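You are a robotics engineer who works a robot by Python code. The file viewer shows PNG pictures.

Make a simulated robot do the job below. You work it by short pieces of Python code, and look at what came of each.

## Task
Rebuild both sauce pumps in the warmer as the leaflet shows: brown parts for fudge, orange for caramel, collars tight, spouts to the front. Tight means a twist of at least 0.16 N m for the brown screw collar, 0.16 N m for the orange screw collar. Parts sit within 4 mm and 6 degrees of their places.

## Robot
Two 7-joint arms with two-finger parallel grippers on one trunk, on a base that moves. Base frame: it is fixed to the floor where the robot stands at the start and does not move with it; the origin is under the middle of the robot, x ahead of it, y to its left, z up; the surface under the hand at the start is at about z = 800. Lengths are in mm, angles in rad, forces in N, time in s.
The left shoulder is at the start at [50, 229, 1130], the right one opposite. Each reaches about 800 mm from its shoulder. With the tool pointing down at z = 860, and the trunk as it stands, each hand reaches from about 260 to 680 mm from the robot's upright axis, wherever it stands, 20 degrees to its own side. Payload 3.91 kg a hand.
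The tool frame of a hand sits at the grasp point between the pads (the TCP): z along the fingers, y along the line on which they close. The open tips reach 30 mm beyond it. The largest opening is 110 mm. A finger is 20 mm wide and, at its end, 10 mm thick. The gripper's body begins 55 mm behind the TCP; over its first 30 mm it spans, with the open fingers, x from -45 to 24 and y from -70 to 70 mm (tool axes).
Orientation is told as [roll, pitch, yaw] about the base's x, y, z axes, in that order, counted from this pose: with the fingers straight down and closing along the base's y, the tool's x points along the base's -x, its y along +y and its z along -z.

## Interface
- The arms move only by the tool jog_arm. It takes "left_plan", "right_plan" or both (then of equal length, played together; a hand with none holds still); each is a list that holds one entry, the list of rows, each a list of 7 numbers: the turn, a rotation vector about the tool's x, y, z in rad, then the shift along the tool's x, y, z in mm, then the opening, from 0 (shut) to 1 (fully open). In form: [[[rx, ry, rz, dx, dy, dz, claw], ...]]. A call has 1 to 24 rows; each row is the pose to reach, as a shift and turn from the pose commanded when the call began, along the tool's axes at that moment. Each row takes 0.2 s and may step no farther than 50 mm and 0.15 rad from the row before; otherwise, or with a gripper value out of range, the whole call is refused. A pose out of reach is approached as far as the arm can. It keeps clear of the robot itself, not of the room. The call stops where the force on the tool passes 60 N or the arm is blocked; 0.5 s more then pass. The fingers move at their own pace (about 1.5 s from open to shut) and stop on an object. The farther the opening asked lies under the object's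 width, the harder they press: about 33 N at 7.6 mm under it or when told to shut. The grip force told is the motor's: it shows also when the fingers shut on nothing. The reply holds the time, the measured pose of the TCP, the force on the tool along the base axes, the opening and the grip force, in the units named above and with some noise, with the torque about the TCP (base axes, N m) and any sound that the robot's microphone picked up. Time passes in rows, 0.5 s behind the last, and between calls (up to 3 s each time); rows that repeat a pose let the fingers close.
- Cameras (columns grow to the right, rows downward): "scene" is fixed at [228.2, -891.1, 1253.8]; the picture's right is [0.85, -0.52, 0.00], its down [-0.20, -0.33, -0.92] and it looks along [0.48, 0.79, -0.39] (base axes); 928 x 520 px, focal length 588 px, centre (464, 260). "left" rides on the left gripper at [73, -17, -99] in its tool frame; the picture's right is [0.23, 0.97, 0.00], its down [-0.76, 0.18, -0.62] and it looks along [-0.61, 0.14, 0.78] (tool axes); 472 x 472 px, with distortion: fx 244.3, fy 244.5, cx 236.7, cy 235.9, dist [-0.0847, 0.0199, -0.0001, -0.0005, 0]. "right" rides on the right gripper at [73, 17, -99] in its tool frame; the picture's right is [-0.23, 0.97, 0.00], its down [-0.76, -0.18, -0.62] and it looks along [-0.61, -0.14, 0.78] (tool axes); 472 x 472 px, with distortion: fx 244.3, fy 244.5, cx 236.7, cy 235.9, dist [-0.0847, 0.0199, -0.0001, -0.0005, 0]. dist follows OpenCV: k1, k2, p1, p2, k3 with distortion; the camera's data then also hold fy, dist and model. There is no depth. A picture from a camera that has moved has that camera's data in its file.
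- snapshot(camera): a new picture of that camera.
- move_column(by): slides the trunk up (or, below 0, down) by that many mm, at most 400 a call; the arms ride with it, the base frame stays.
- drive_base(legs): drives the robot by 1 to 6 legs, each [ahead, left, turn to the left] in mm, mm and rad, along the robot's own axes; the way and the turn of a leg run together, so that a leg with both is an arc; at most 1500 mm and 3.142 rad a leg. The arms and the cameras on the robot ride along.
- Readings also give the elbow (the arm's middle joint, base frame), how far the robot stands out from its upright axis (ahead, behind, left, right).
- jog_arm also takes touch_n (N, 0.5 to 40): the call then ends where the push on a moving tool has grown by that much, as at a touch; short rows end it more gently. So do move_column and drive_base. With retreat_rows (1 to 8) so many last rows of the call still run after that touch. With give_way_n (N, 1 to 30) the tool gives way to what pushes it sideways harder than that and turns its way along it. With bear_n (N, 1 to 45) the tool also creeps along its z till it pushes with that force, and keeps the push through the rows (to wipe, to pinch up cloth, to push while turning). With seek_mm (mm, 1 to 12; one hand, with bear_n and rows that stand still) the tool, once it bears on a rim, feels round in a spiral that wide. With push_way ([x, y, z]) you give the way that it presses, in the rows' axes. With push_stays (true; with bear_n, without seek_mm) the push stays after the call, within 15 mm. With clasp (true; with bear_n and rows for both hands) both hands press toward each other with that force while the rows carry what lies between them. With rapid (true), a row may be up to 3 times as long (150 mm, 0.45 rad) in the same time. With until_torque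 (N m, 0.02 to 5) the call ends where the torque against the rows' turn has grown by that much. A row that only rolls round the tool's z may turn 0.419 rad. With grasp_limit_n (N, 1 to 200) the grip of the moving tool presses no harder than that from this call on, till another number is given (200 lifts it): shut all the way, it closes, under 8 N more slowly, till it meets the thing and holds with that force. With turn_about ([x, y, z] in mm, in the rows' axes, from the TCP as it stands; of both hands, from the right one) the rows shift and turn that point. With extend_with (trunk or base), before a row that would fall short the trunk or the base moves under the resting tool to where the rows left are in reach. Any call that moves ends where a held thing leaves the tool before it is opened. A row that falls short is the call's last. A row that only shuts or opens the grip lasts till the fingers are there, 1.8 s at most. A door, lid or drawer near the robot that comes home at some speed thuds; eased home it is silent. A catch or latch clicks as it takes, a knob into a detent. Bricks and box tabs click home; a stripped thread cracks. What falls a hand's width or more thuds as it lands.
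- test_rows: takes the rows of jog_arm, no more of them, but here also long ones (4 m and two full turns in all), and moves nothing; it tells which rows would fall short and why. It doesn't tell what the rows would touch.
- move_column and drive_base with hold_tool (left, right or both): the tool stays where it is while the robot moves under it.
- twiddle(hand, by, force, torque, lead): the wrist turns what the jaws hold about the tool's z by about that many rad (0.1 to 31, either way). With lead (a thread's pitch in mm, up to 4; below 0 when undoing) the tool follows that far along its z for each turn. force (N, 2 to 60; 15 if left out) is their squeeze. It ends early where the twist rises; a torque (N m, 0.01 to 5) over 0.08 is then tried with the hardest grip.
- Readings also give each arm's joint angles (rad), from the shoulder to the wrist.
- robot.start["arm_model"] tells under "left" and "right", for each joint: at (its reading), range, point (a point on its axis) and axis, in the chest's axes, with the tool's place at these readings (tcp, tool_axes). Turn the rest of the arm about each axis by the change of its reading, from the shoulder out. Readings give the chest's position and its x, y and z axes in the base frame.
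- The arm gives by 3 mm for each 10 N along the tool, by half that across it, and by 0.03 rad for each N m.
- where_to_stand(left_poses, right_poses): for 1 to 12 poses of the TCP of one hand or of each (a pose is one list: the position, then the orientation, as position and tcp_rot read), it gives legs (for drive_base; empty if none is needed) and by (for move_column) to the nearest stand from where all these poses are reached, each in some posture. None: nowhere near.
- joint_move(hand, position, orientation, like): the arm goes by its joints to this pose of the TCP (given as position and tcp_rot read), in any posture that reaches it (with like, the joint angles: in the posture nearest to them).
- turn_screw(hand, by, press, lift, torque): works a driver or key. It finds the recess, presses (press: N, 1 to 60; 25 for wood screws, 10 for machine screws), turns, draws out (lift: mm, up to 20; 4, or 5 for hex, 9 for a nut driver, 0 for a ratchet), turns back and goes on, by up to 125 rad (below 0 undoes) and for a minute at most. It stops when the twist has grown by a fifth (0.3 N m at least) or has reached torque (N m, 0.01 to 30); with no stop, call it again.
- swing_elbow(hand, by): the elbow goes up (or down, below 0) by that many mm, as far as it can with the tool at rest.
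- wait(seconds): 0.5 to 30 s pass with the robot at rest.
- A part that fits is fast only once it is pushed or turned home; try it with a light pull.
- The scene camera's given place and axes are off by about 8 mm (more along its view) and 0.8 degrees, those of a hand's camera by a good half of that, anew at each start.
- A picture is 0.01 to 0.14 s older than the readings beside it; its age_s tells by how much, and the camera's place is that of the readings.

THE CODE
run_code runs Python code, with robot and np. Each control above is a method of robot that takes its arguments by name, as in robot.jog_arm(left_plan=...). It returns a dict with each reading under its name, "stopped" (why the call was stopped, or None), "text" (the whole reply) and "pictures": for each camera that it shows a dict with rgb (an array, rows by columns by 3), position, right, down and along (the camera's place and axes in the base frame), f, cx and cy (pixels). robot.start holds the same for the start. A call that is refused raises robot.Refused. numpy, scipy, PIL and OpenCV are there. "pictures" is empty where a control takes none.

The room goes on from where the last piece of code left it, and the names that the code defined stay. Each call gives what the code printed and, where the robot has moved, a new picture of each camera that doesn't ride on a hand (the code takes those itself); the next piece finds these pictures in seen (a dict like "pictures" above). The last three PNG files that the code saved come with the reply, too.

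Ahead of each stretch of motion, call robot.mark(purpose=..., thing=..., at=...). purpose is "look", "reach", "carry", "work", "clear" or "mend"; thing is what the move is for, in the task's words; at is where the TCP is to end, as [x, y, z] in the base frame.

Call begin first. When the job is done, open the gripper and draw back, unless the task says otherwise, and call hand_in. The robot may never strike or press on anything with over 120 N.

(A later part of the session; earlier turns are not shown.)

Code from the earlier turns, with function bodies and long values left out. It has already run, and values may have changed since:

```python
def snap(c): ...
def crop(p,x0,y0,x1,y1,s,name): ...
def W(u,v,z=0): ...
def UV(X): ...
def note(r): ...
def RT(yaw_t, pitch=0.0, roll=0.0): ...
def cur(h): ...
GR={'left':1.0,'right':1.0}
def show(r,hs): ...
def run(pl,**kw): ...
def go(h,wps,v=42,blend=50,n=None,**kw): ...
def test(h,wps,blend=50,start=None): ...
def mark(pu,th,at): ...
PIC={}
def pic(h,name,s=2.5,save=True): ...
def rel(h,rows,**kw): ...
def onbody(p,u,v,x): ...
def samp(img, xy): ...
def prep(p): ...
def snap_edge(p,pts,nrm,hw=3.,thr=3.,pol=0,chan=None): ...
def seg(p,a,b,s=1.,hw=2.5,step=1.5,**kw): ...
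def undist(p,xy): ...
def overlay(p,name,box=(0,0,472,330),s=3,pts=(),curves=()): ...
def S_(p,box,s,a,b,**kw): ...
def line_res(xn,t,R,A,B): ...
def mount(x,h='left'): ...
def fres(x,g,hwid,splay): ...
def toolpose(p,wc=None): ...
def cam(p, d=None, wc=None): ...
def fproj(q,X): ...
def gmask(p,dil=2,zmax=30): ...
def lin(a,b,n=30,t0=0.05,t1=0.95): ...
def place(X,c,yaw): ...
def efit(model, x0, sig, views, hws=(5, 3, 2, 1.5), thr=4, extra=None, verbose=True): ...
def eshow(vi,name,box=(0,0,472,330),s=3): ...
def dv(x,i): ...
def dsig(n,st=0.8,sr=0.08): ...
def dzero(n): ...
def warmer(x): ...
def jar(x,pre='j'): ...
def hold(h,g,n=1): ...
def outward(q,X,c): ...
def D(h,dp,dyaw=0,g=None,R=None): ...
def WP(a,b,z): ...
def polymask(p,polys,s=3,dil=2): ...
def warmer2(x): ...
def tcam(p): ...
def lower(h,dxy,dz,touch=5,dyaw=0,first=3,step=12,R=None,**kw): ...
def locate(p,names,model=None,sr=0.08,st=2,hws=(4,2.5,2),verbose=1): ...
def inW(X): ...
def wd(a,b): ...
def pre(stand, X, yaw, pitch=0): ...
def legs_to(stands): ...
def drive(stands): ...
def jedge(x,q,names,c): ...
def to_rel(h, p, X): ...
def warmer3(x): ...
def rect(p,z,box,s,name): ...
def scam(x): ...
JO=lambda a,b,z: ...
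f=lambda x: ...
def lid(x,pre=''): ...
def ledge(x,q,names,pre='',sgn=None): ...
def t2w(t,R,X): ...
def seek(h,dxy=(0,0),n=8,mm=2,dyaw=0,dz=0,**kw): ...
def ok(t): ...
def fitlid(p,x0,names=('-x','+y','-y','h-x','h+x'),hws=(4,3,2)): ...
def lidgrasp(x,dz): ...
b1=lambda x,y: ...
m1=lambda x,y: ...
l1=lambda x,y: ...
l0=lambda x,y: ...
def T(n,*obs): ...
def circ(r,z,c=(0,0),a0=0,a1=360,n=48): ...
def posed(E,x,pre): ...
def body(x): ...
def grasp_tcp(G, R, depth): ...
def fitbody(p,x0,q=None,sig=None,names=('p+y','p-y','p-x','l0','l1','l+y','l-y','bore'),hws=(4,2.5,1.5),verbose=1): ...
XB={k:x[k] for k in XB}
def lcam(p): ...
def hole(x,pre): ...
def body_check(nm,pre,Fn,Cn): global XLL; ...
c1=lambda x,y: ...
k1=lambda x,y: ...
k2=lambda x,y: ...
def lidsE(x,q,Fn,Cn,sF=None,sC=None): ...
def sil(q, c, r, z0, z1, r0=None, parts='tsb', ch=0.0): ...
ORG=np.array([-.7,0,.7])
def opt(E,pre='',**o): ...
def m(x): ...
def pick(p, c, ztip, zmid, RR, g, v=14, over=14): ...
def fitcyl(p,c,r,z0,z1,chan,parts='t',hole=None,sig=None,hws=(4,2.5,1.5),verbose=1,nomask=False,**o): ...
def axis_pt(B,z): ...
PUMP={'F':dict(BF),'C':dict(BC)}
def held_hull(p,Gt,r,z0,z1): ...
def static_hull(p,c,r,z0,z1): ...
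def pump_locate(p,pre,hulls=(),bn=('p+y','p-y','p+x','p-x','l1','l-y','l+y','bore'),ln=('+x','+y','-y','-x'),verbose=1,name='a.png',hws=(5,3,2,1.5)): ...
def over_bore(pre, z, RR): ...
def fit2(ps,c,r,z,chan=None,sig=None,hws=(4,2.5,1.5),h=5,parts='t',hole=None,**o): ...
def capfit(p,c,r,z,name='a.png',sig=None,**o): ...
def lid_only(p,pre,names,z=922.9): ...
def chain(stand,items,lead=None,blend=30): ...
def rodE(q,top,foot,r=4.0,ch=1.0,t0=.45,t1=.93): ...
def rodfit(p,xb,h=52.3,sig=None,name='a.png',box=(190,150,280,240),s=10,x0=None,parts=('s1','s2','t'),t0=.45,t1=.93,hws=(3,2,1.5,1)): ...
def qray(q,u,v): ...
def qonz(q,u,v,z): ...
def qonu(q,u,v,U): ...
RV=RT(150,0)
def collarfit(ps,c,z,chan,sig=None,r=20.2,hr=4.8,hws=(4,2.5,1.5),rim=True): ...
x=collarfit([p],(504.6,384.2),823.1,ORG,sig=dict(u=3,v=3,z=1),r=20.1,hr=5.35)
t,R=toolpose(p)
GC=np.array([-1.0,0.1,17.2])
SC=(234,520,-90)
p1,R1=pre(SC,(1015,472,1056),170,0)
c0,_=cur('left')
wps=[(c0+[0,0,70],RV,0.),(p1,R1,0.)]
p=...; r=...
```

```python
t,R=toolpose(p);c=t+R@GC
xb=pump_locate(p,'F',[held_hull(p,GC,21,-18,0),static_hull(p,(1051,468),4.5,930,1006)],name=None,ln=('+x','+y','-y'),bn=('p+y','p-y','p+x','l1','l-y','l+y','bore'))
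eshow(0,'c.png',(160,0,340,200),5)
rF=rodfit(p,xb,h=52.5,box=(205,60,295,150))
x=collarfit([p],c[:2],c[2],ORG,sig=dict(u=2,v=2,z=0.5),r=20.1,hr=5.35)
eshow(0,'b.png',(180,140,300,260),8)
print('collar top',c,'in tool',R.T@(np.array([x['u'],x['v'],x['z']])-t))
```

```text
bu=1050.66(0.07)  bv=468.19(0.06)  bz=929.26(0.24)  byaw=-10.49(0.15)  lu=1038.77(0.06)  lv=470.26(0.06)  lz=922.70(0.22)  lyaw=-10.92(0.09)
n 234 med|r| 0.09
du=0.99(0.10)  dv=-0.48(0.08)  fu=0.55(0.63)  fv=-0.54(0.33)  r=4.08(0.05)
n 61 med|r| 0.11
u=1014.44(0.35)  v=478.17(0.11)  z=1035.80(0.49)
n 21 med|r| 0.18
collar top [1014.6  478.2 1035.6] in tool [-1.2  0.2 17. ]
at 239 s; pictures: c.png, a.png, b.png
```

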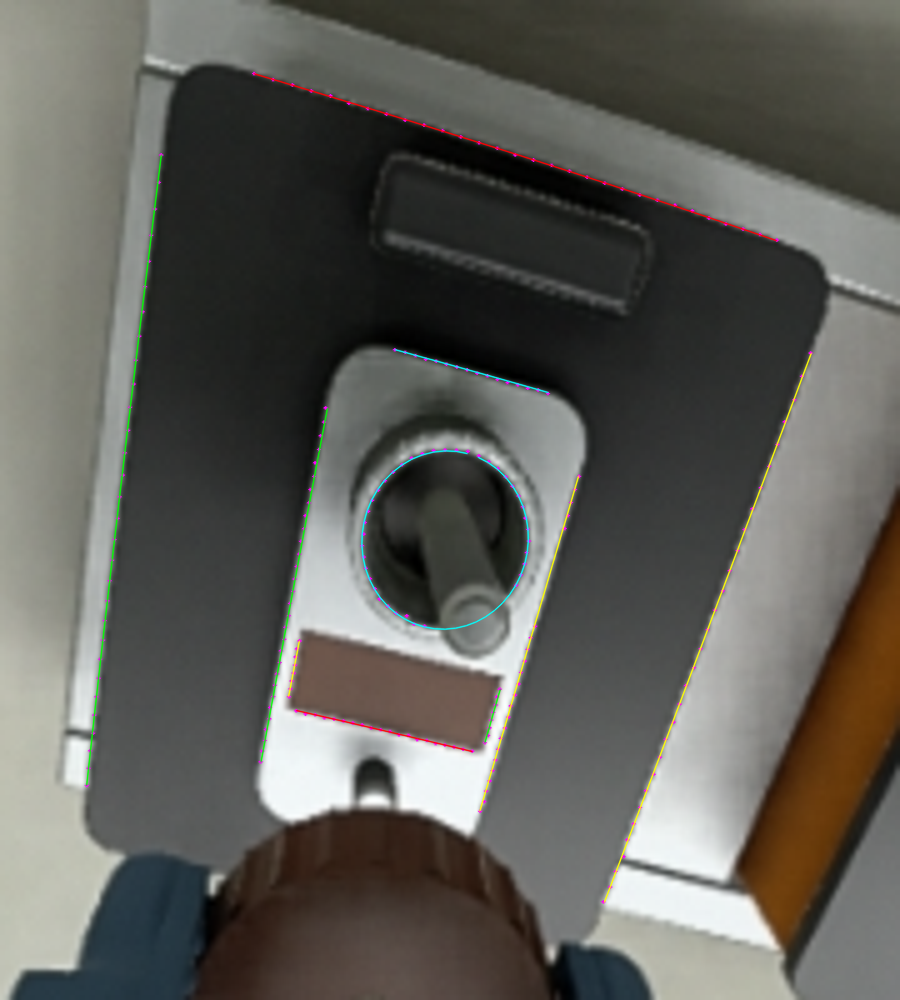

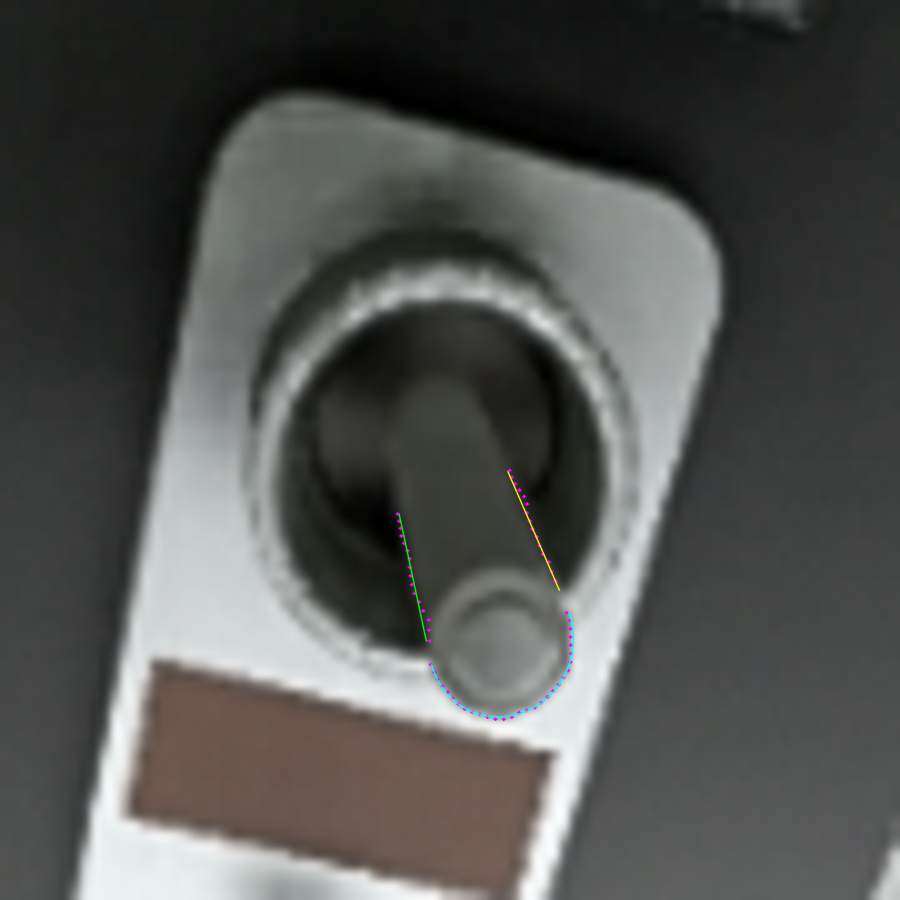

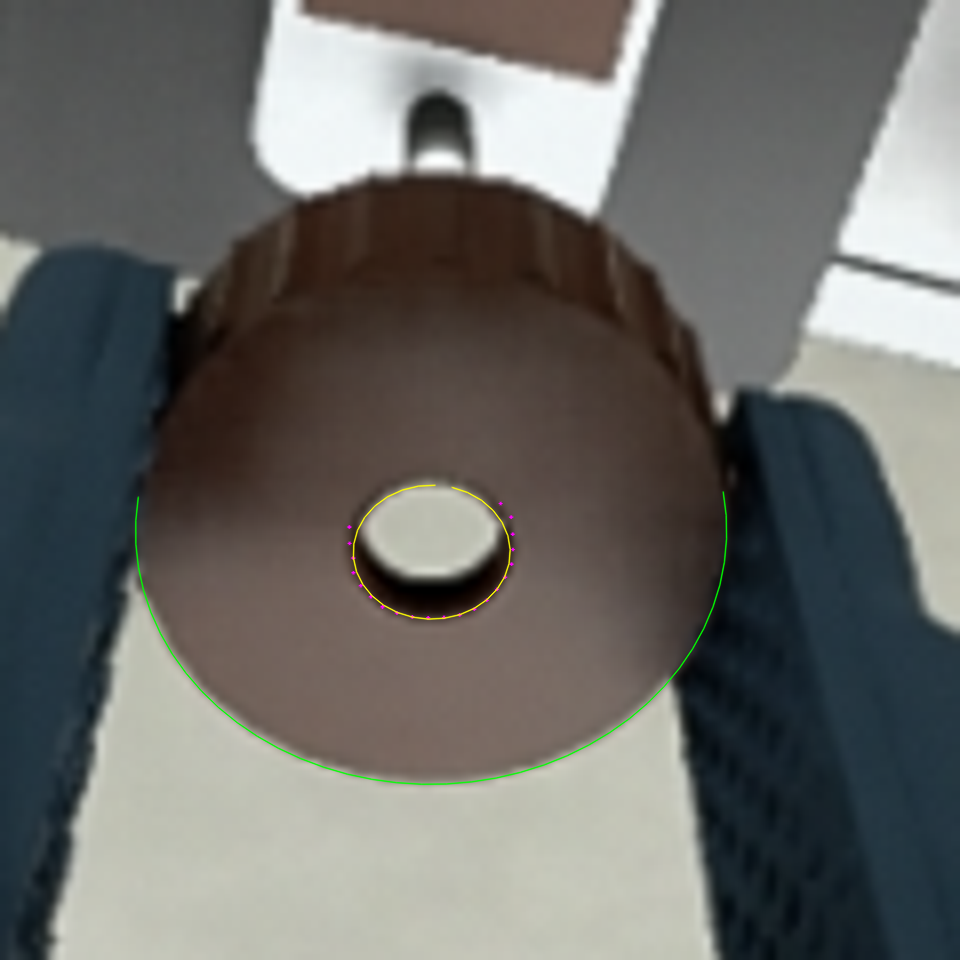

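```python
GC=np.array([-1.1,0.15,17.1]);c=t+R@GC
rod=np.array([xb['bu']+rF['du'],xb['bv']+rF['dv'],xb['bz']+23.5+52.5])
d=rod+[0,0,10]-c;print(d)
RV=RT(170,0)
c0,_=cur('left')
r=go('left',[(c0+W(d[0],d[1],-2),RV,0.),(c0+W(*d),RV,0.)],v=14,blend=8)
p=pic('left','k4_',save=False)
t,R=toolpose(p);c=t+R@GC
xb=pump_locate(p,'F',[held_hull(p,GC,21,-18,0),static_hull(p,(1051,468),4.5,930,1006)],name=None,ln=('+x','+y','-y'),bn=('p+y','p-y','p+x','bore'))
eshow(0,'c.png',(140,40,340,250),5)
rod=np.array([xb['bu']+rF['du'],xb['bv']+rF['dv'],xb['bz']+23.5+52.5]);print(c,rod-c)
```

```text
[ 37.1 -10.5 -20.4]
left uvz [1053.   468.1 1032. ] rpy [ -0.1   0.3 169.9] F [ 0.2 -0.5  0.8] M [-0.02, -0.0, 0.0] w 38.8 gf 32.8 q [1.06, 1.89, -1.07, 0.59, -1.5, 1.7, 0.13] elb [ 762.   537.6 1179.8]
  t 240.6 stopped None {"left joints allow a turn about the tool's z of": [3.142, -2.793]}
k4_ mount [  73.7  -17.6 -100.4]
bu=1050.83(0.12)  bv=468.60(0.08)  bz=929.26(0.32)  byaw=-10.57(0.43)  lu=1039.05(0.07)  lv=470.69(0.08)  lz=922.77(0.27)  lyaw=-10.89(0.12)
n 123 med|r| 0.1
[1052.2  468.5 1015.7] [ -0.4  -0.4 -10.5]
at 241 s; pictures: scene, c.png
```

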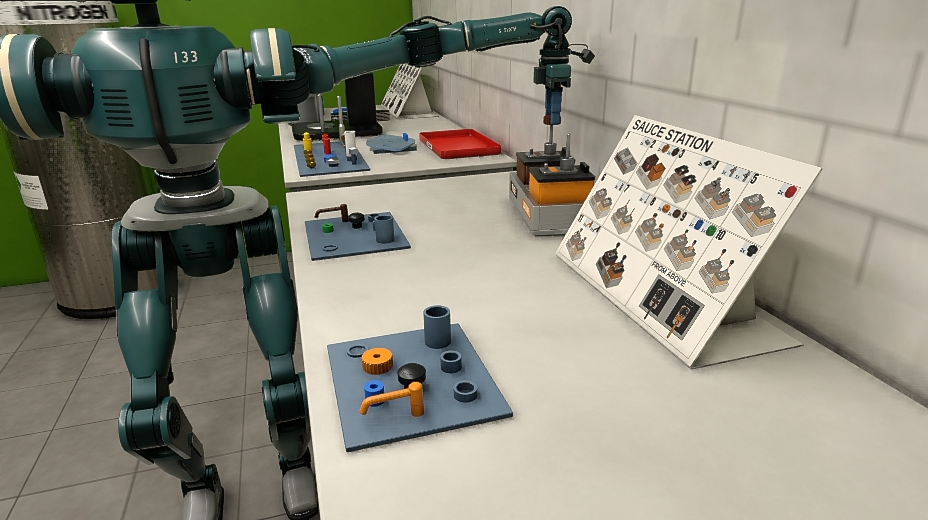

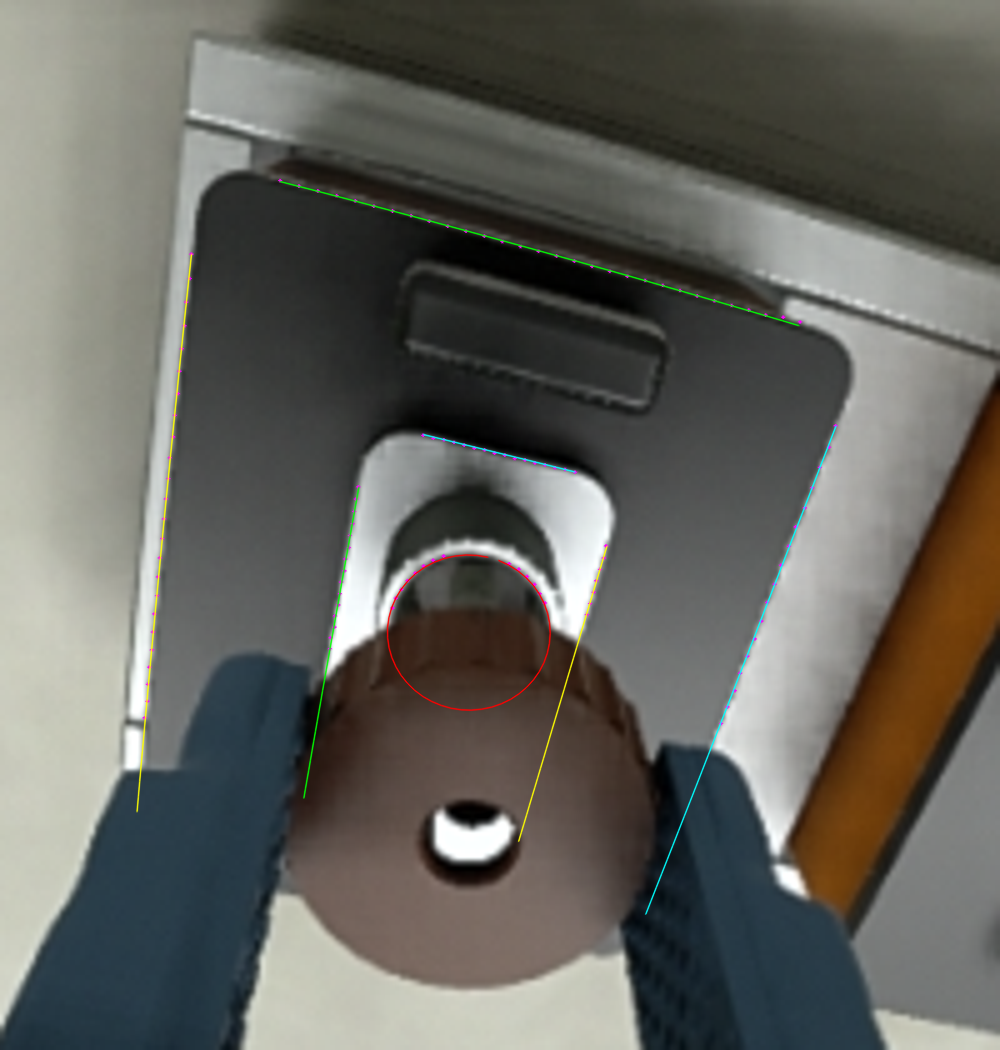

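```python
dr=rod-c;dn=axis_pt(xb,0)-c;c0,R0=cur('left')
ps=[(c0+W(dr[0],dr[1],-4),RV,0.),(c0+W(dr[0],dr[1],-14),RV,0.)]+[(c0+W(dn[0],dn[1],-z),RV,0.) for z in (26,38,48,60)]
r=run({'left':ps},touch_n=3)
p=pic('left','k5_',save=False)
t,R=toolpose(p);c=t+R@GC
xb=pump_locate(p,'F',[held_hull(p,GC,21,-18,0),static_hull(p,(1051,468),4.5,930,1006)],name=None,ln=('+x','+y','-y'),bn=('p+y','p-y','p+x'))
eshow(0,'c.png',(120,50,350,290),4.5)
print(c,axis_pt(xb,xb['bz']+23.5)-c)
s=snap('scene');crop(s,510,100,600,190,9,'b.png')
```

```text
left uvz [1050.4  470.   986.2] rpy [ -0.1  -0.2 169.9] F [-0.4  0.3 -2.8] M [0.0, -0.01, 0.01] w 38.8 gf 33.1 q [1.2, 1.91, -1.35, 0.66, -1.4, 1.59, 0.16] elb [ 761.2  551.5 1166. ]
  t 243.4 stopped stopped in row 6 (left hand): the force on the tool changed by as much as was asked; the commanded pose now lies on the row's line, as far along as the tool got {"left joints allow a turn about the tool's z of": [3.142, -2.793], 'stopped in row 6 (left hand)': "the force on the tool changed by as much as was asked; the commanded pose now lies on the row's line, as far along as the tool got"}
k5_ mount [ 73.4 -17.4 -97.5]
bu=1048.60(0.12)  bv=470.63(0.16)  bz=930.31(0.27)  byaw=-11.44(0.50)  lu=1038.20(0.06)  lv=472.15(0.08)  lz=923.71(0.19)  lyaw=-10.88(0.11)
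n 86 med|r| 0.1
[1049.4  470.3  968.3] [ -0.8   0.3 -14.5]
at 243 s; pictures: scene, c.png, b.png
```

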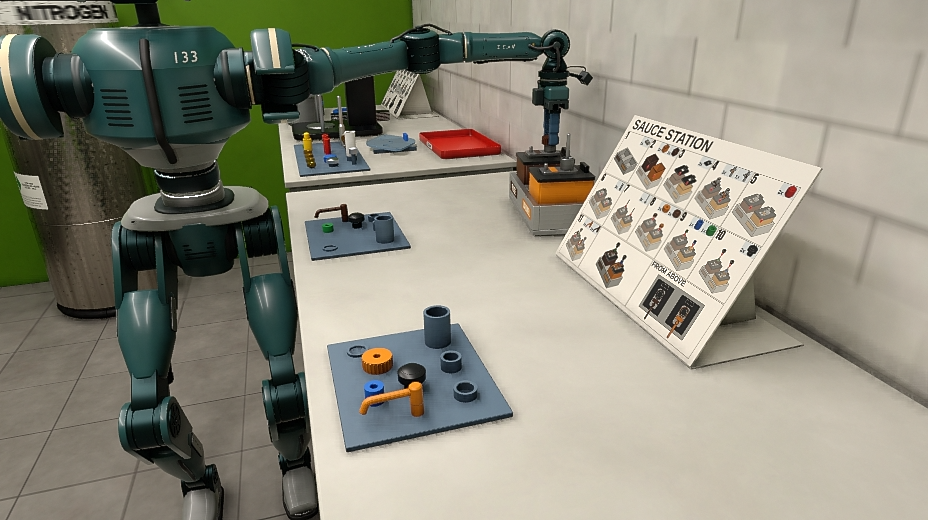

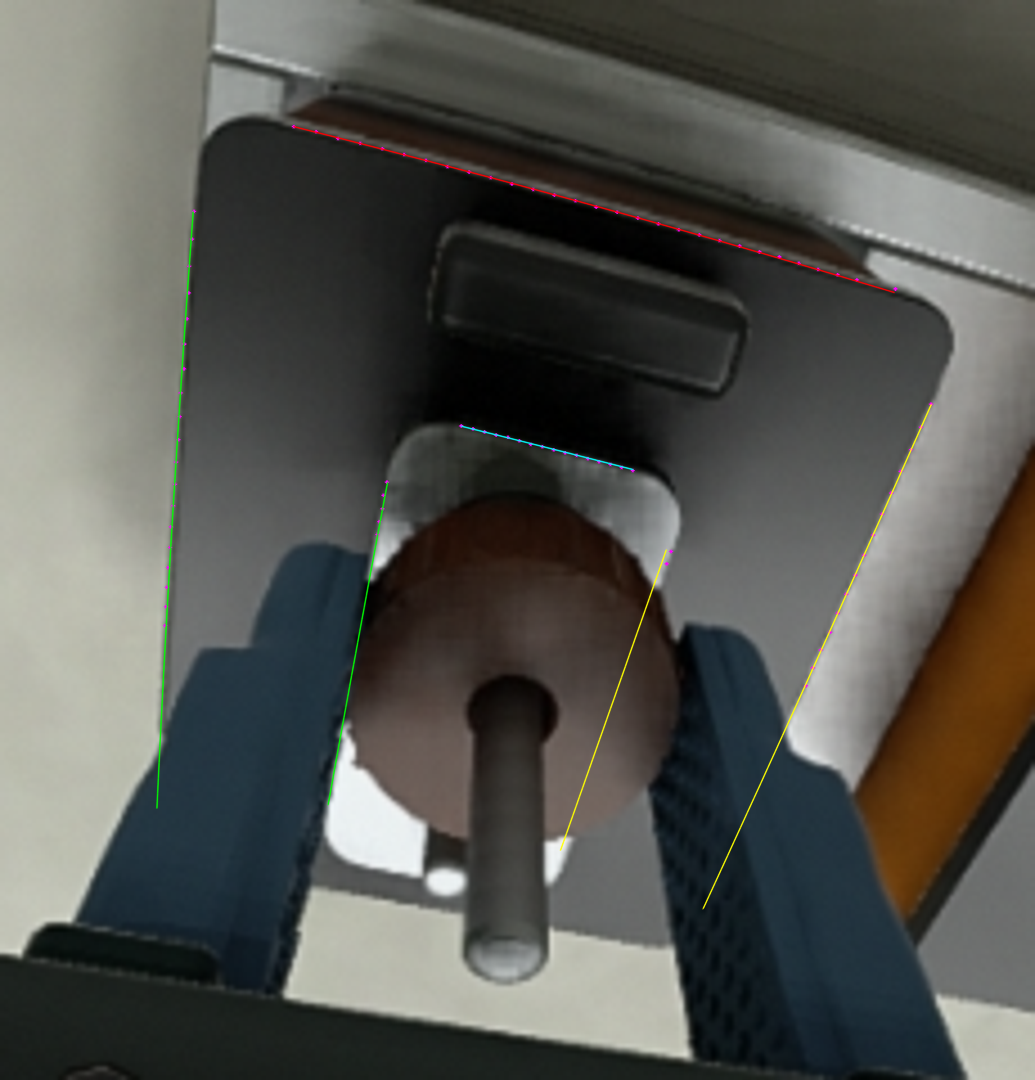

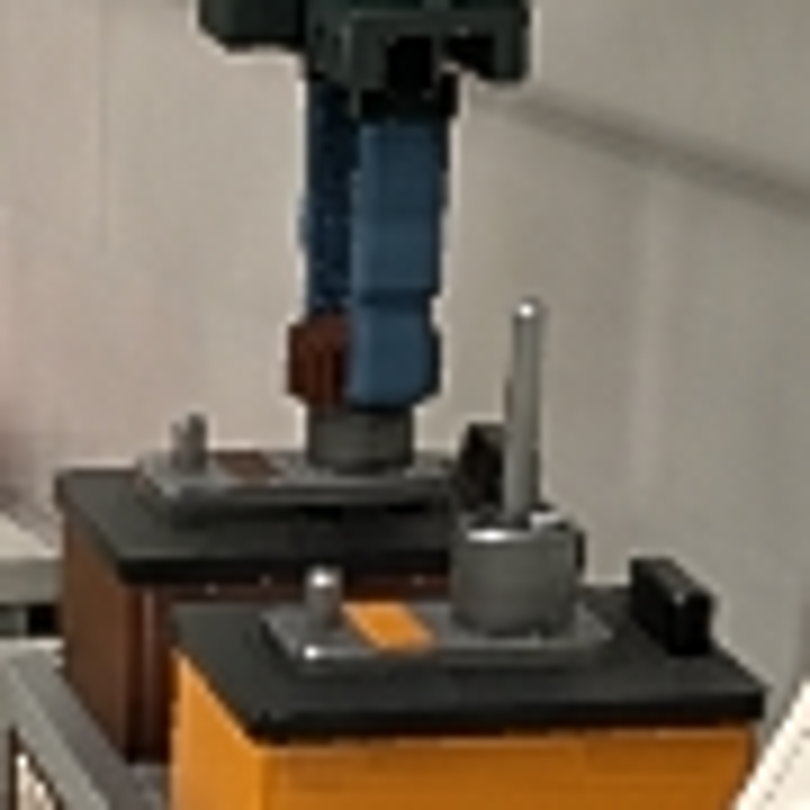

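```python
def body_free(p,pre,hulls,bn,x0=None,sig=None,name='a.png',box=(120,50,350,290)):
    B=PUMP[pre];q=cam(p);p['mask']=polymask(p,list(hulls),s=1,dil=1)
    xx=dict(XB);xx.update({k:B[k] for k in ('bu','bv','bz','byaw')});xx.update(br=0,bp=0);xx.update(x0 or {})
    def m(x):
        E=body(x);return [(q,{k:E[k] for k in bn})]
    x=efit(m,xx,sig or dict(bu=3,bv=3,bz=5,byaw=2),[p])
    if name: eshow(0,name,box,4.5)
    return x
rodh=static_hull(p,c,4.5,968,1010)
xq=body_free(p,'F',[held_hull(p,GC,20.5,-18,0),rodh],('p+y','p-y','p+x','p-x'),x0=dict(bu=1049.5,bv=470,bz=934))
print('collar top above plate',c[2]-xq['bz'],'plate above lid',xq['bz']-xb['lz'])
```

```text
bu=1049.64(0.17)  bv=470.47(0.14)  bz=933.78(0.38)  byaw=-11.71(0.54)
n 31 med|r| 0.08
collar top above plate 34.51994824291069 plate above lid 10.070776399496708
at 243 s; pictures: a.png
```

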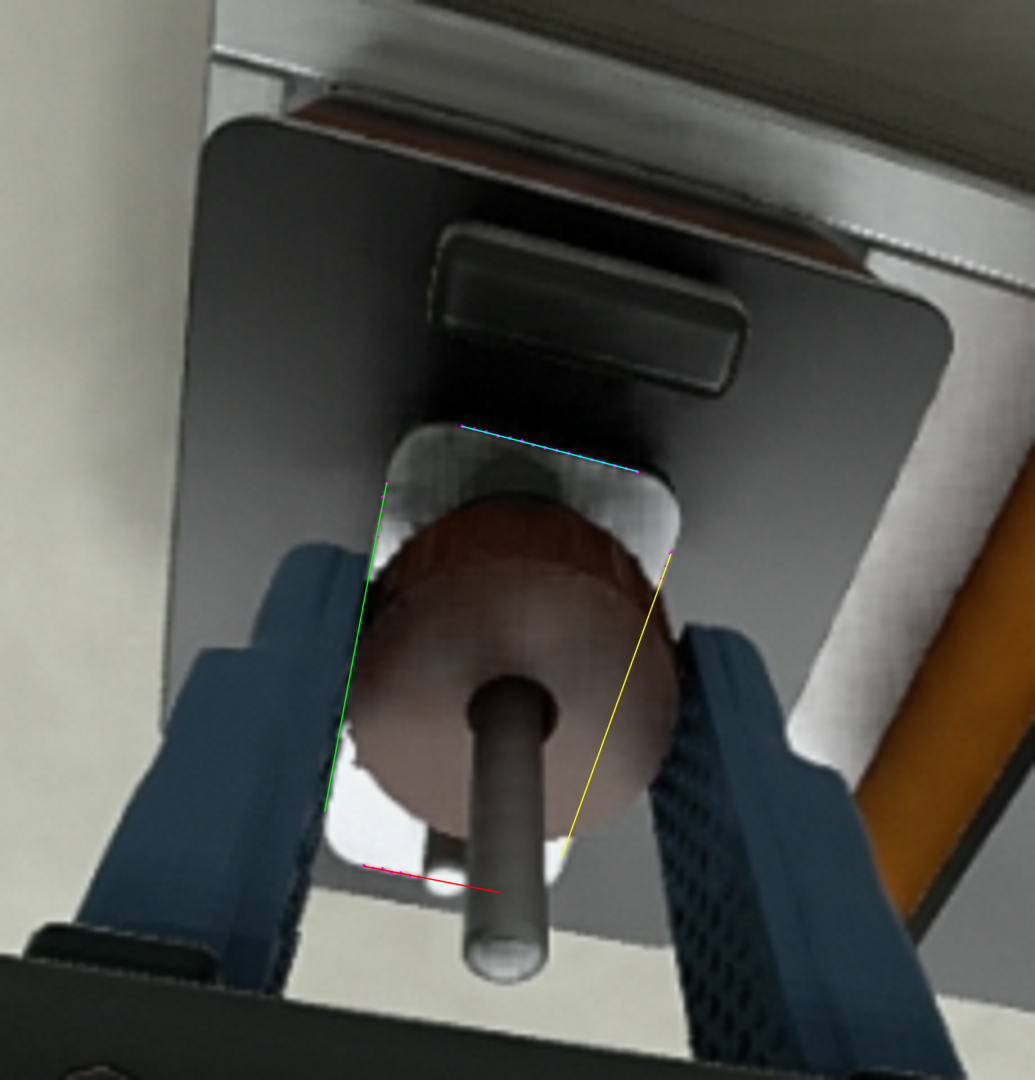

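```python
mark('work','brown screw collar',W(1050,470,976))
ang=[0,0,0.15,0.45,0.8,1.15,1.5,1.85,2.2,2.5,2.6]
rows=[[0,0,a,0,0,0,0] for a in ang]
try:
    r=rel('left',rows,bear_n=4,until_torque=0.12,turn_about=[-1.1,0.15,17])
except robot.Refused as e:
    print('refused',e)
print(r['text'][:900])
p=pic('left','k6_')
```

```text
left uvz [1048.9  469.8  979.4] rpy [-0.2 -0.1 20.9] F [ 2.2 -0.2  1.6] M [-0.07, -0.17, 0.05] w 38.8 gf 33.5 q [1.2, 1.93, -1.38, 0.7, -1.36, 1.56, -2.42] elb [ 763.4  556.  1170.7]
  t 246.0 stopped None {"left joints allow a turn about the tool's z of": [0.524, -5.411]}
time: 246.0
left_position: [1132.4, 196.2, 979.4]
left_tcp_rot: [-0.003, -0.002, 0.116]
left_wrist_force: [2.1, -0.7, 1.6]
left_moment: [-0.11, -0.15, 0.05]
left_gripper_width: 38.8
left_gripper_force: 33.5
left_joint angles: [1.201, 1.927, -1.384, 0.698, -1.365, 1.562, -2.423]
left_elbow: [877.1, 350.2, 1170.7]
right_position: [-26.0, 160.3, 1036.4]
right_tcp_rot: [0.0, 0.001, -1.821]
right_wrist_force: [-0.5, 0.5, 0.1]
right_moment: [0.01, -0.01, -0.01]
right_gripper_width: 110.2
right_gripper_force: 0.0
right_joint angles: [-0.375, 2.239, 0.415, 2.07, -1.033, 1.253, -2.464]
right_elbow: [-129.3, 428.9, 1309.4]
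left joints allow a turn about the tool's z of: [0.524, -5.411]
trunk travel left (down, up): [-352.0, 151.0]
robot x, y, heading: [355.2, 449.6, -1.821]
stands out: [423.0, 295.0, 863.0, 542.0]
chest position: [356.8, 450.6, 1132.4]
chest axes: [[-0.2474, -0.9689, 0.0], [0.9689
k6_ mount [ 73.5 -18.  -99. ]
at 246 s; pictures: scene, k6_.png
```

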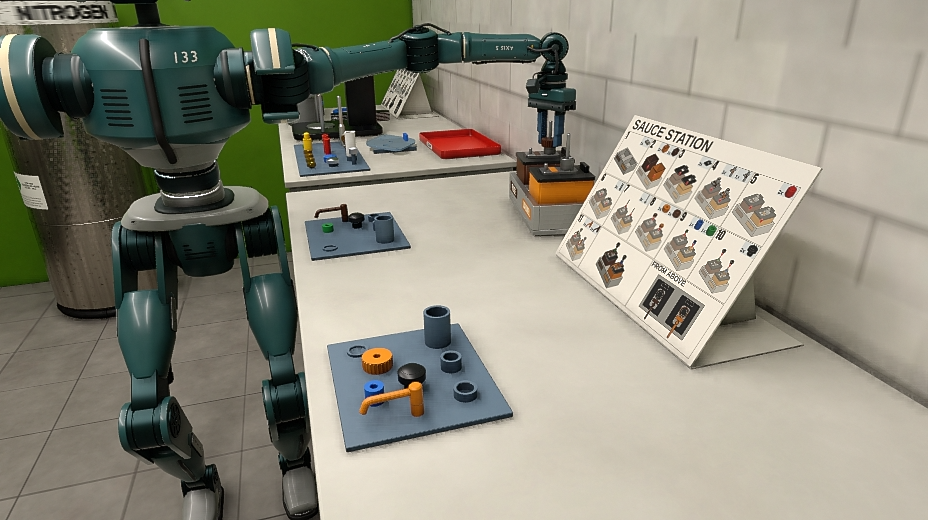

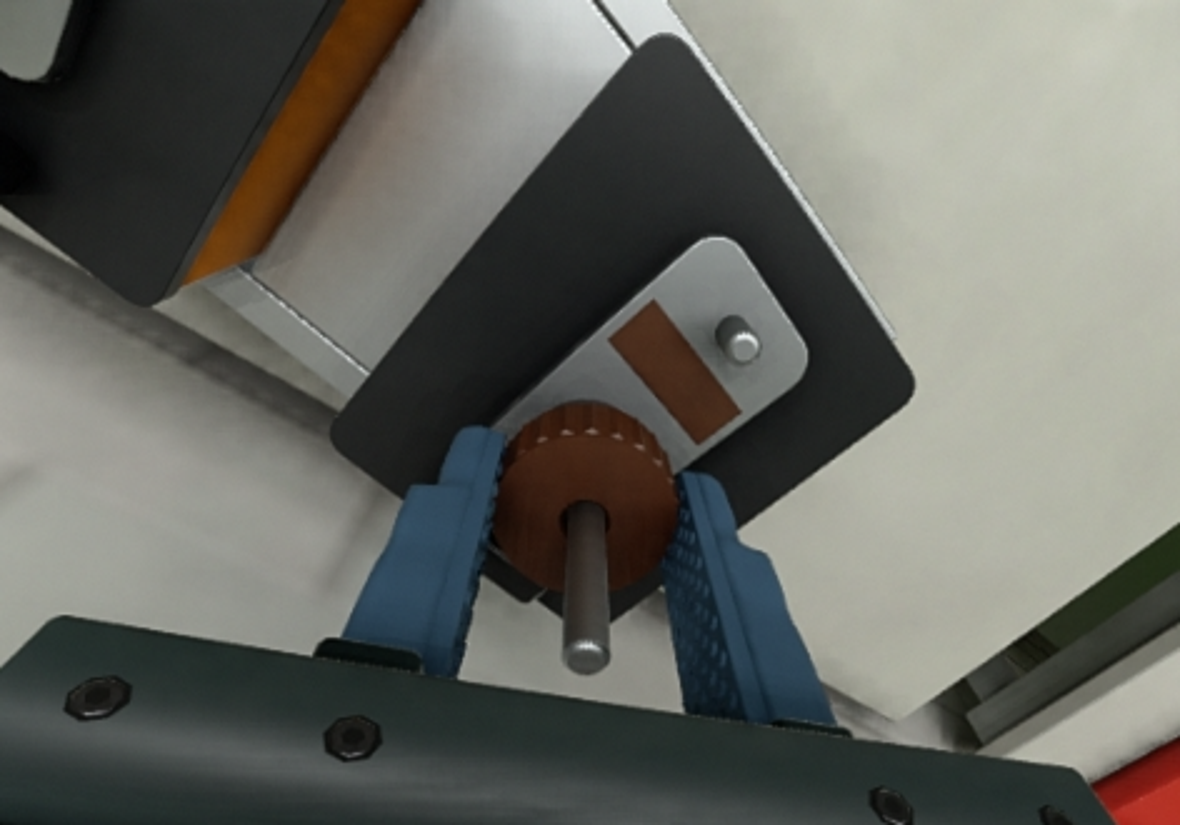

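```python
t,R=toolpose(p);c=t+R@GC
rodh=static_hull(p,c,4.5,c[2],1010)
xq=body_free(p,'F',[held_hull(p,GC,20.5,-18,0),rodh],('p+y','p-y','p-x','l0','l1','l+y','l-y'),x0=dict(bu=1049.8,bv=469.5,bz=930,byaw=-12),box=(120,0,380,280))
xl=efit(lambda x:[(cam(p),ledge(x,cam(p),('+y','-y','-x')))],dict(ll=124,lw=104,hs=33,ho=12,lu=1038.2,lv=471.5,lz=923.3,lyaw=-11.5),dict(lu=3,lv=3,lz=2,lyaw=2),[p])
print('collar',c,'top above plate',c[2]-xq['bz'],'plate above lid',xq['bz']-xl['lz'])
def rod_in_tool(p,h0,name=None):
    # height of the rod's top above the held collar's top
    t,R=toolpose(p);c=t+R@GC;q=cam(p);p.pop('mask',None)
    def m(x):
        E=rodE(q,(c[0]+x['du'],c[1]+x['dv'],c[2]+x['h']),(c[0],c[1],c[2]-40),4.0,t0=.65,t1=.95)
        return [(q,{k:(E[k],dict(thr=2.5,nomask=True)) for k in E})]
    x=efit(m,dict(du=0,dv=0,h=h0),dict(du=0.3,dv=0.3,h=3),[p],hws=(5,3,2,1))
    if name: eshow(0,name,(190,180,280,290),8)
    return x
rod_in_tool(PIC['k5_'],41.5);rod_in_tool(p,43,'b.png')
```

```text
bu=1048.40(0.05)  bv=468.76(0.09)  bz=930.39(0.26)  byaw=-14.42(0.14)
n 116 med|r| 0.09
lu=1037.36(0.05)  lv=471.51(0.05)  lz=922.46(0.17)  lyaw=-11.31(0.07)
n 79 med|r| 0.07
collar [1049.8  469.7  962.3] top above plate 31.907830653662472 plate above lid 7.9319025082352255
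du=-0.05(0.29)  dv=0.63(0.05)  h=42.09(0.27)
n 61 med|r| 0.19
du=-0.31(0.24)  dv=0.29(0.16)  h=42.94(0.27)
n 59 med|r| 0.18
at 246 s; pictures: a.png, b.png
```

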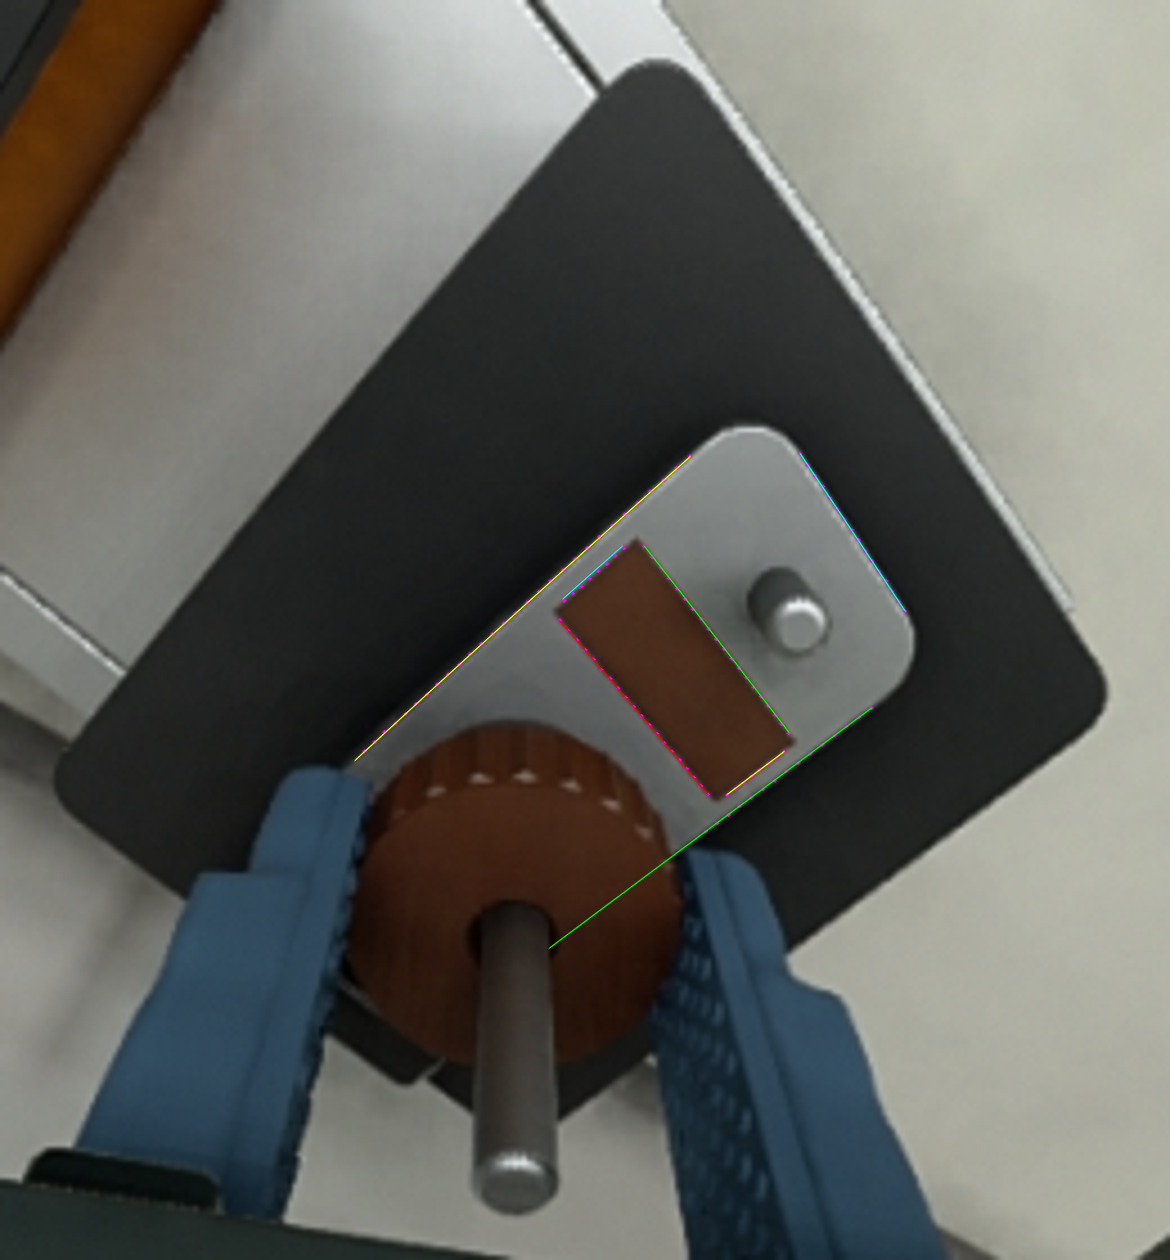

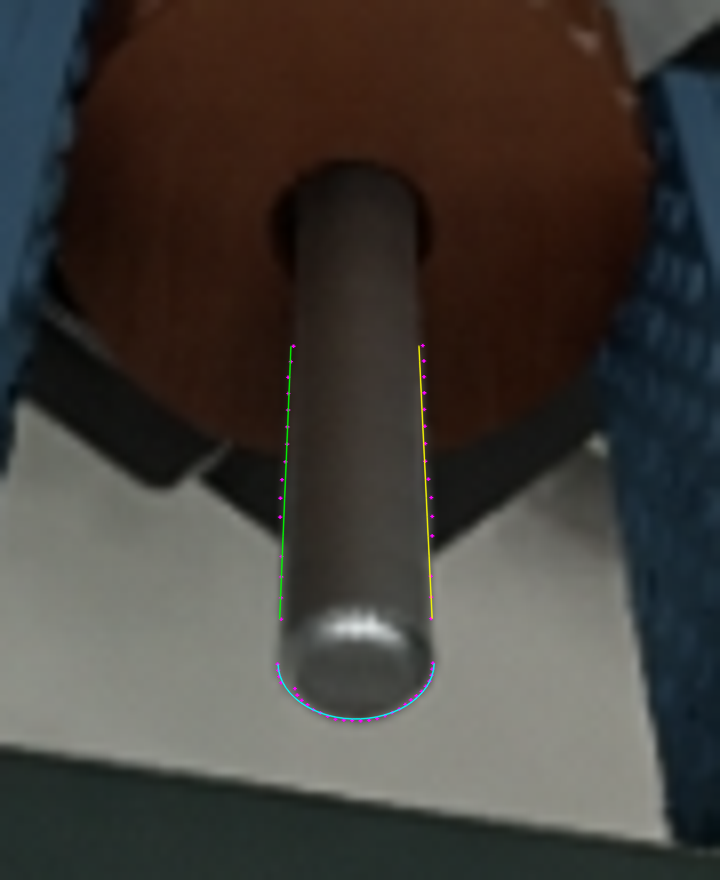

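```python
c0,R0=cur('left')
sh=R0.T@W(*(np.array([1050.2,469.6,t[2]+0.3])-t));print(sh)
g=0.45
rows=[[0,0,0,0,0,0,g],[0,0,-0.14,sh[0],sh[1],sh[2],g]]+[[0,0,-a,sh[0],sh[1],sh[2],g] for a in (0.5,0.9,1.3,1.7,2.1,2.5,2.9,3.2,3.35)]
r=rel('left',rows)
p=pic('left','k7_',save=False)
t,R=toolpose(p)
x=collarfit([p],t[:2],t[2]-17.1,ORG,sig=dict(u=2,v=2,z=1),r=20.1,hr=5.35)
eshow(0,'b.png',(170,120,310,290),6)
print('in tool',R.T@(np.array([x['u'],x['v'],x['z']])-t))
```

```text
[-1.4 -0.2 -0.3]
left uvz [1051.2  470.1  979. ] rpy [  -0.1   -0.1 -146.8] F [ 0.3 -0.1  0.2] M [-0.01, 0.01, 0.02] w 49.7 gf 0.1 q [1.07, 1.92, -1.4, 0.68, -1.23, 1.52, 0.91] elb [ 760.1  550.  1180.3]
  t 248.9 stopped None {"left joints allow a turn about the tool's z of": [3.84, -2.094]}
k7_ mount [ 72.1 -17.4 -97.1]
u=1050.18(0.24)  v=469.77(0.23)  z=963.09(0.45)
n 41 med|r| 0.21
in tool [-0.4  0.1 15.1]
at 249 s; pictures: scene, b.png
```

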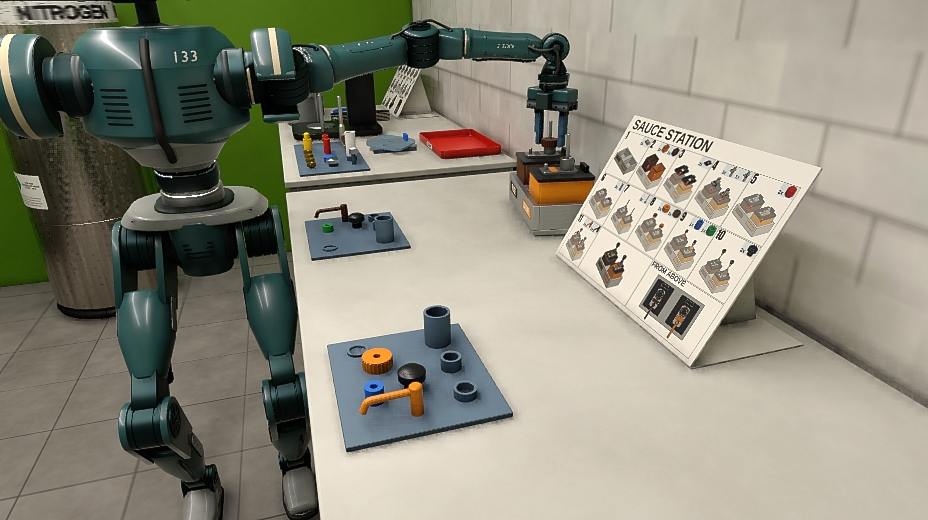

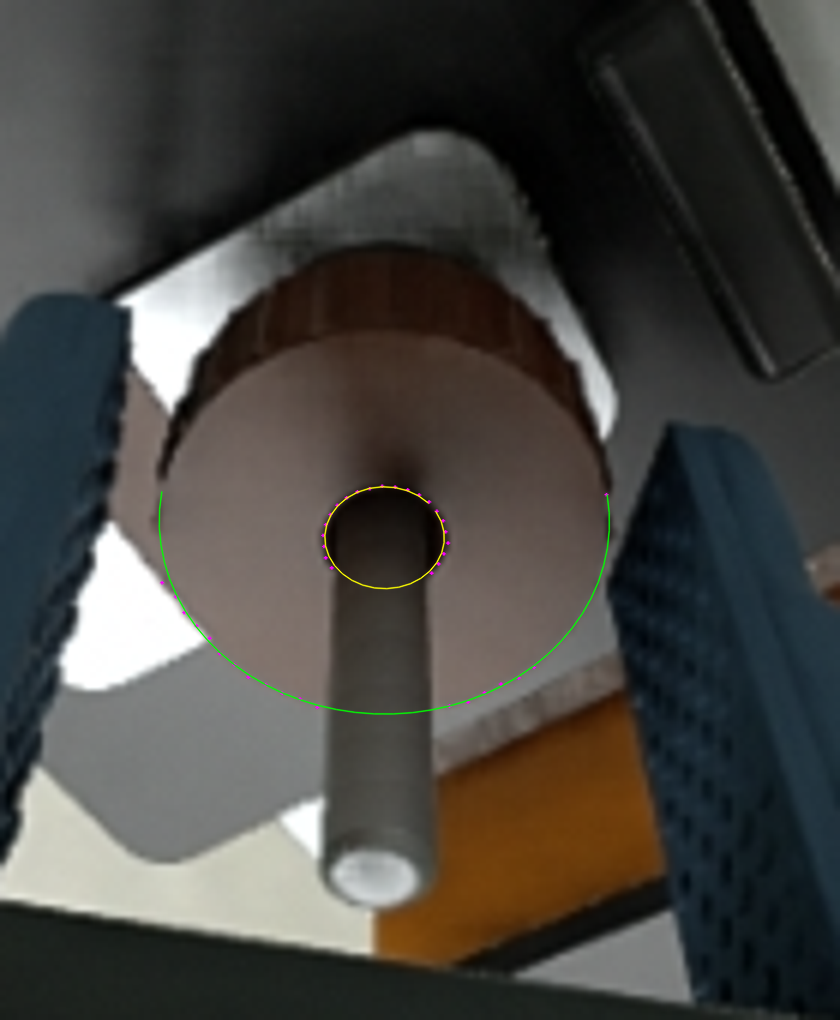

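```python
r=note(robot.twiddle(hand='left',by=13,force=15,torque=0.22,lead=3.3))
show(r,['left']);print(r['text'][-700:])
GR['left']=r['left_gripper_width']/110
p=pic('left','k8_')
```

```text
left uvz [1050.1  469.2  975.2] rpy [  -0.2   -0.2 -171.8] F [ 0.2  0.7 -0.5] M [0.0, 0.0, 0.0] w 58.5 gf 0.0 q [0.47, 1.95, -1.47, 0.68, -0.58, 1.34, 0.34] elb [ 759.7  517.1 1218.4]
  t 299.8 stopped None {'left_mean force': [0.09, -0.02, 0.03], 'right_mean force': [-0.06, -0.12, -0.01], 'fingers rolled': 13.003, 'strokes': 6}
.473, 0.677, -0.579, 1.342, 0.337]
left_elbow: [863.9, 313.4, 1218.4]
right_position: [-25.9, 160.3, 1036.4]
right_tcp_rot: [0.0, 0.001, -1.821]
right_wrist_force: [-0.4, 0.6, 0.0]
right_mean force: [-0.06, -0.12, -0.01]
right_moment: [-0.01, 0.01, -0.02]
right_gripper_width: 110.2
right_gripper_force: 0.0
right_joint angles: [-0.377, 2.239, 0.414, 2.072, -1.035, 1.251, -2.464]
right_elbow: [-129.3, 428.9, 1309.4]
trunk travel left (down, up): [-353.0, 150.0]
robot x, y, heading: [355.2, 449.6, -1.821]
stands out: [423.0, 295.0, 914.0, 542.0]
chest position: [357.4, 449.4, 1132.7]
chest axes: [[-0.2473, -0.9689, 0.0], [0.9689, -0.2473, 0.0], [0.0, 0.0, 1.0]]
fingers rolled: 13.003
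strokes: 6
k8_ mount [ 73.8 -16.3 -98.9]
at 300 s; pictures: scene, k8_.png
```

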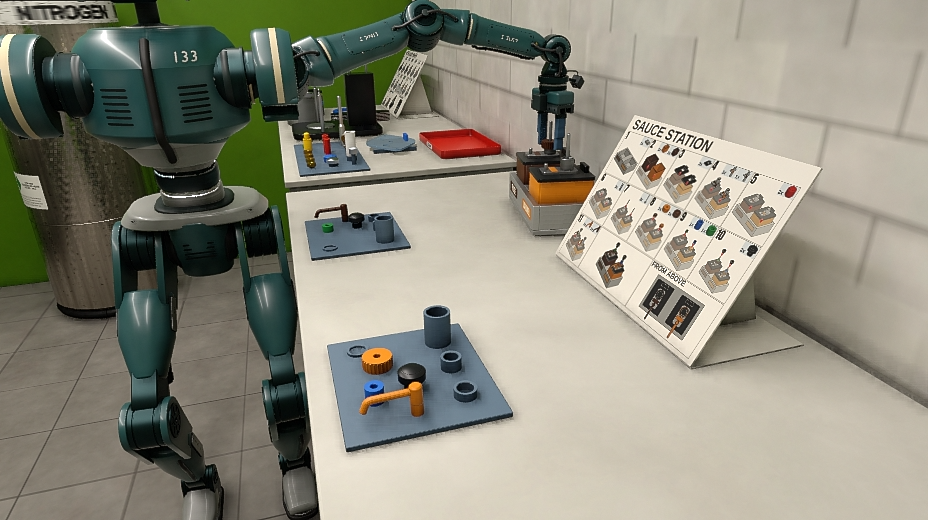

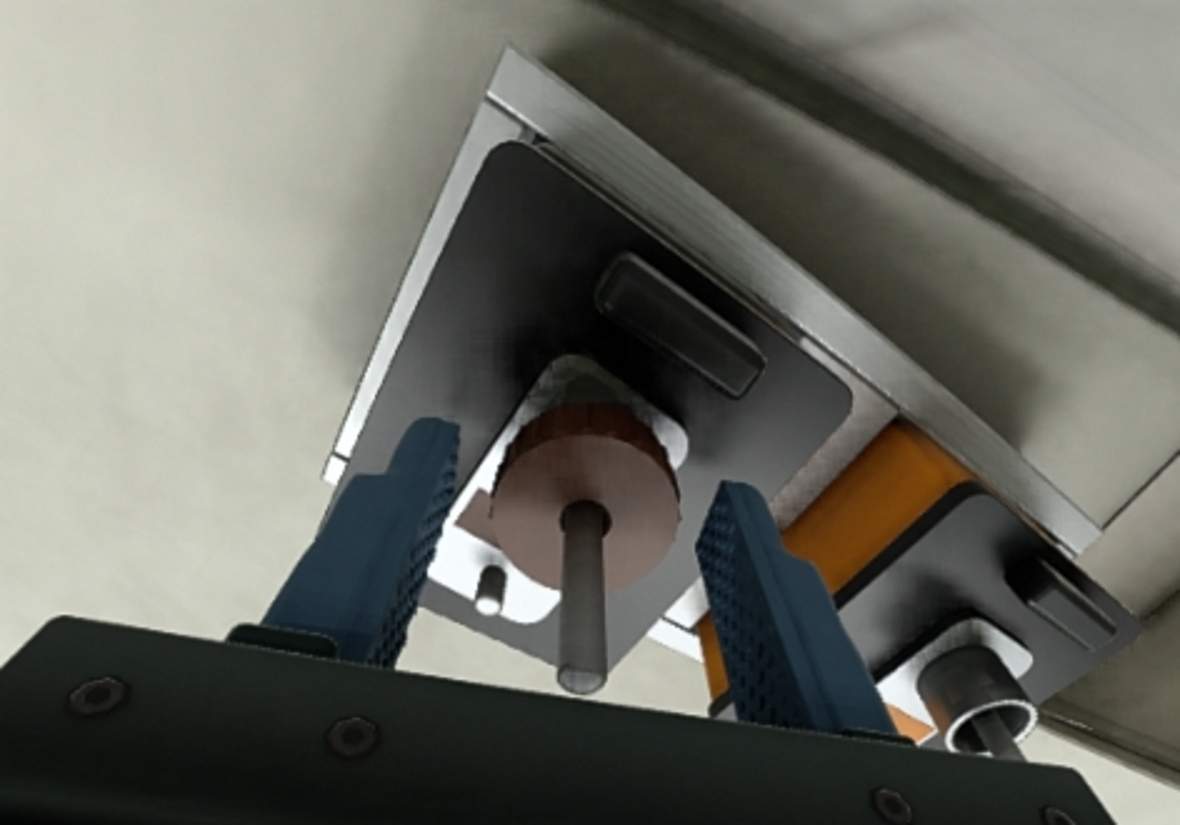

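```python
t,R=toolpose(p)
x=collarfit([p],t[:2],t[2]-17.1,ORG,sig=dict(u=2,v=2,z=1),r=20.1,hr=5.35)
GC=R.T@(np.array([x['u'],x['v'],x['z']])-t);print('in tool',GC)
c=t+R@GC
rodh=static_hull(p,c,4.5,c[2],1010)
xq=body_free(p,'F',[held_hull(p,GC,20.5,-18,0),rodh],('p+y','p-y','p-x','p+x','l1','l+y'),x0=dict(bu=1049.8,bv=469.5,bz=930,byaw=-14),box=(120,40,380,290))
p['mask']=polymask(p,[held_hull(p,GC,20.5,-18,0),rodh],s=1,dil=1)
xl=efit(lambda x:[(cam(p),ledge(x,cam(p),('+y','-y','-x','+x')))],dict(ll=124,lw=104,hs=33,ho=12,lu=1038.2,lv=471.5,lz=923.3,lyaw=-11.5),dict(lu=3,lv=3,lz=2,lyaw=2),[p])
print('collar',c,'top above plate',c[2]-xq['bz'],'plate above lid',xq['bz']-xl['lz'],'above lid',c[2]-xl['lz'])
rod_in_tool(p,47,'b.png');print(r['stopped'],[k for k in r if 'left' not in k and 'right' not in k])
```

```text
u=1050.33(0.27)  v=468.97(0.13)  z=959.64(0.39)
n 50 med|r| 0.22
in tool [ 0.1  0.  15.7]
bu=1050.20(0.15)  bv=469.37(0.08)  bz=929.87(0.29)  byaw=-14.54(0.24)
n 61 med|r| 0.16
lu=1038.81(0.05)  lv=471.63(0.06)  lz=923.61(0.13)  lyaw=-11.60(0.09)
n 86 med|r| 0.08
collar [1050.3  469.   959.6] top above plate 29.769802411328328 plate above lid 6.261965947592671 above lid 36.031768358921
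du=-0.27(0.27)  dv=0.39(0.11)  h=47.82(0.26)
n 49 med|r| 0.24
None ['stopped', 'text', 'time', 'robot x, y, heading', 'stands out', 'chest position', 'chest axes', 'fingers rolled', 'strokes', 'pictures']
at 300 s; pictures: a.png, b.png
```

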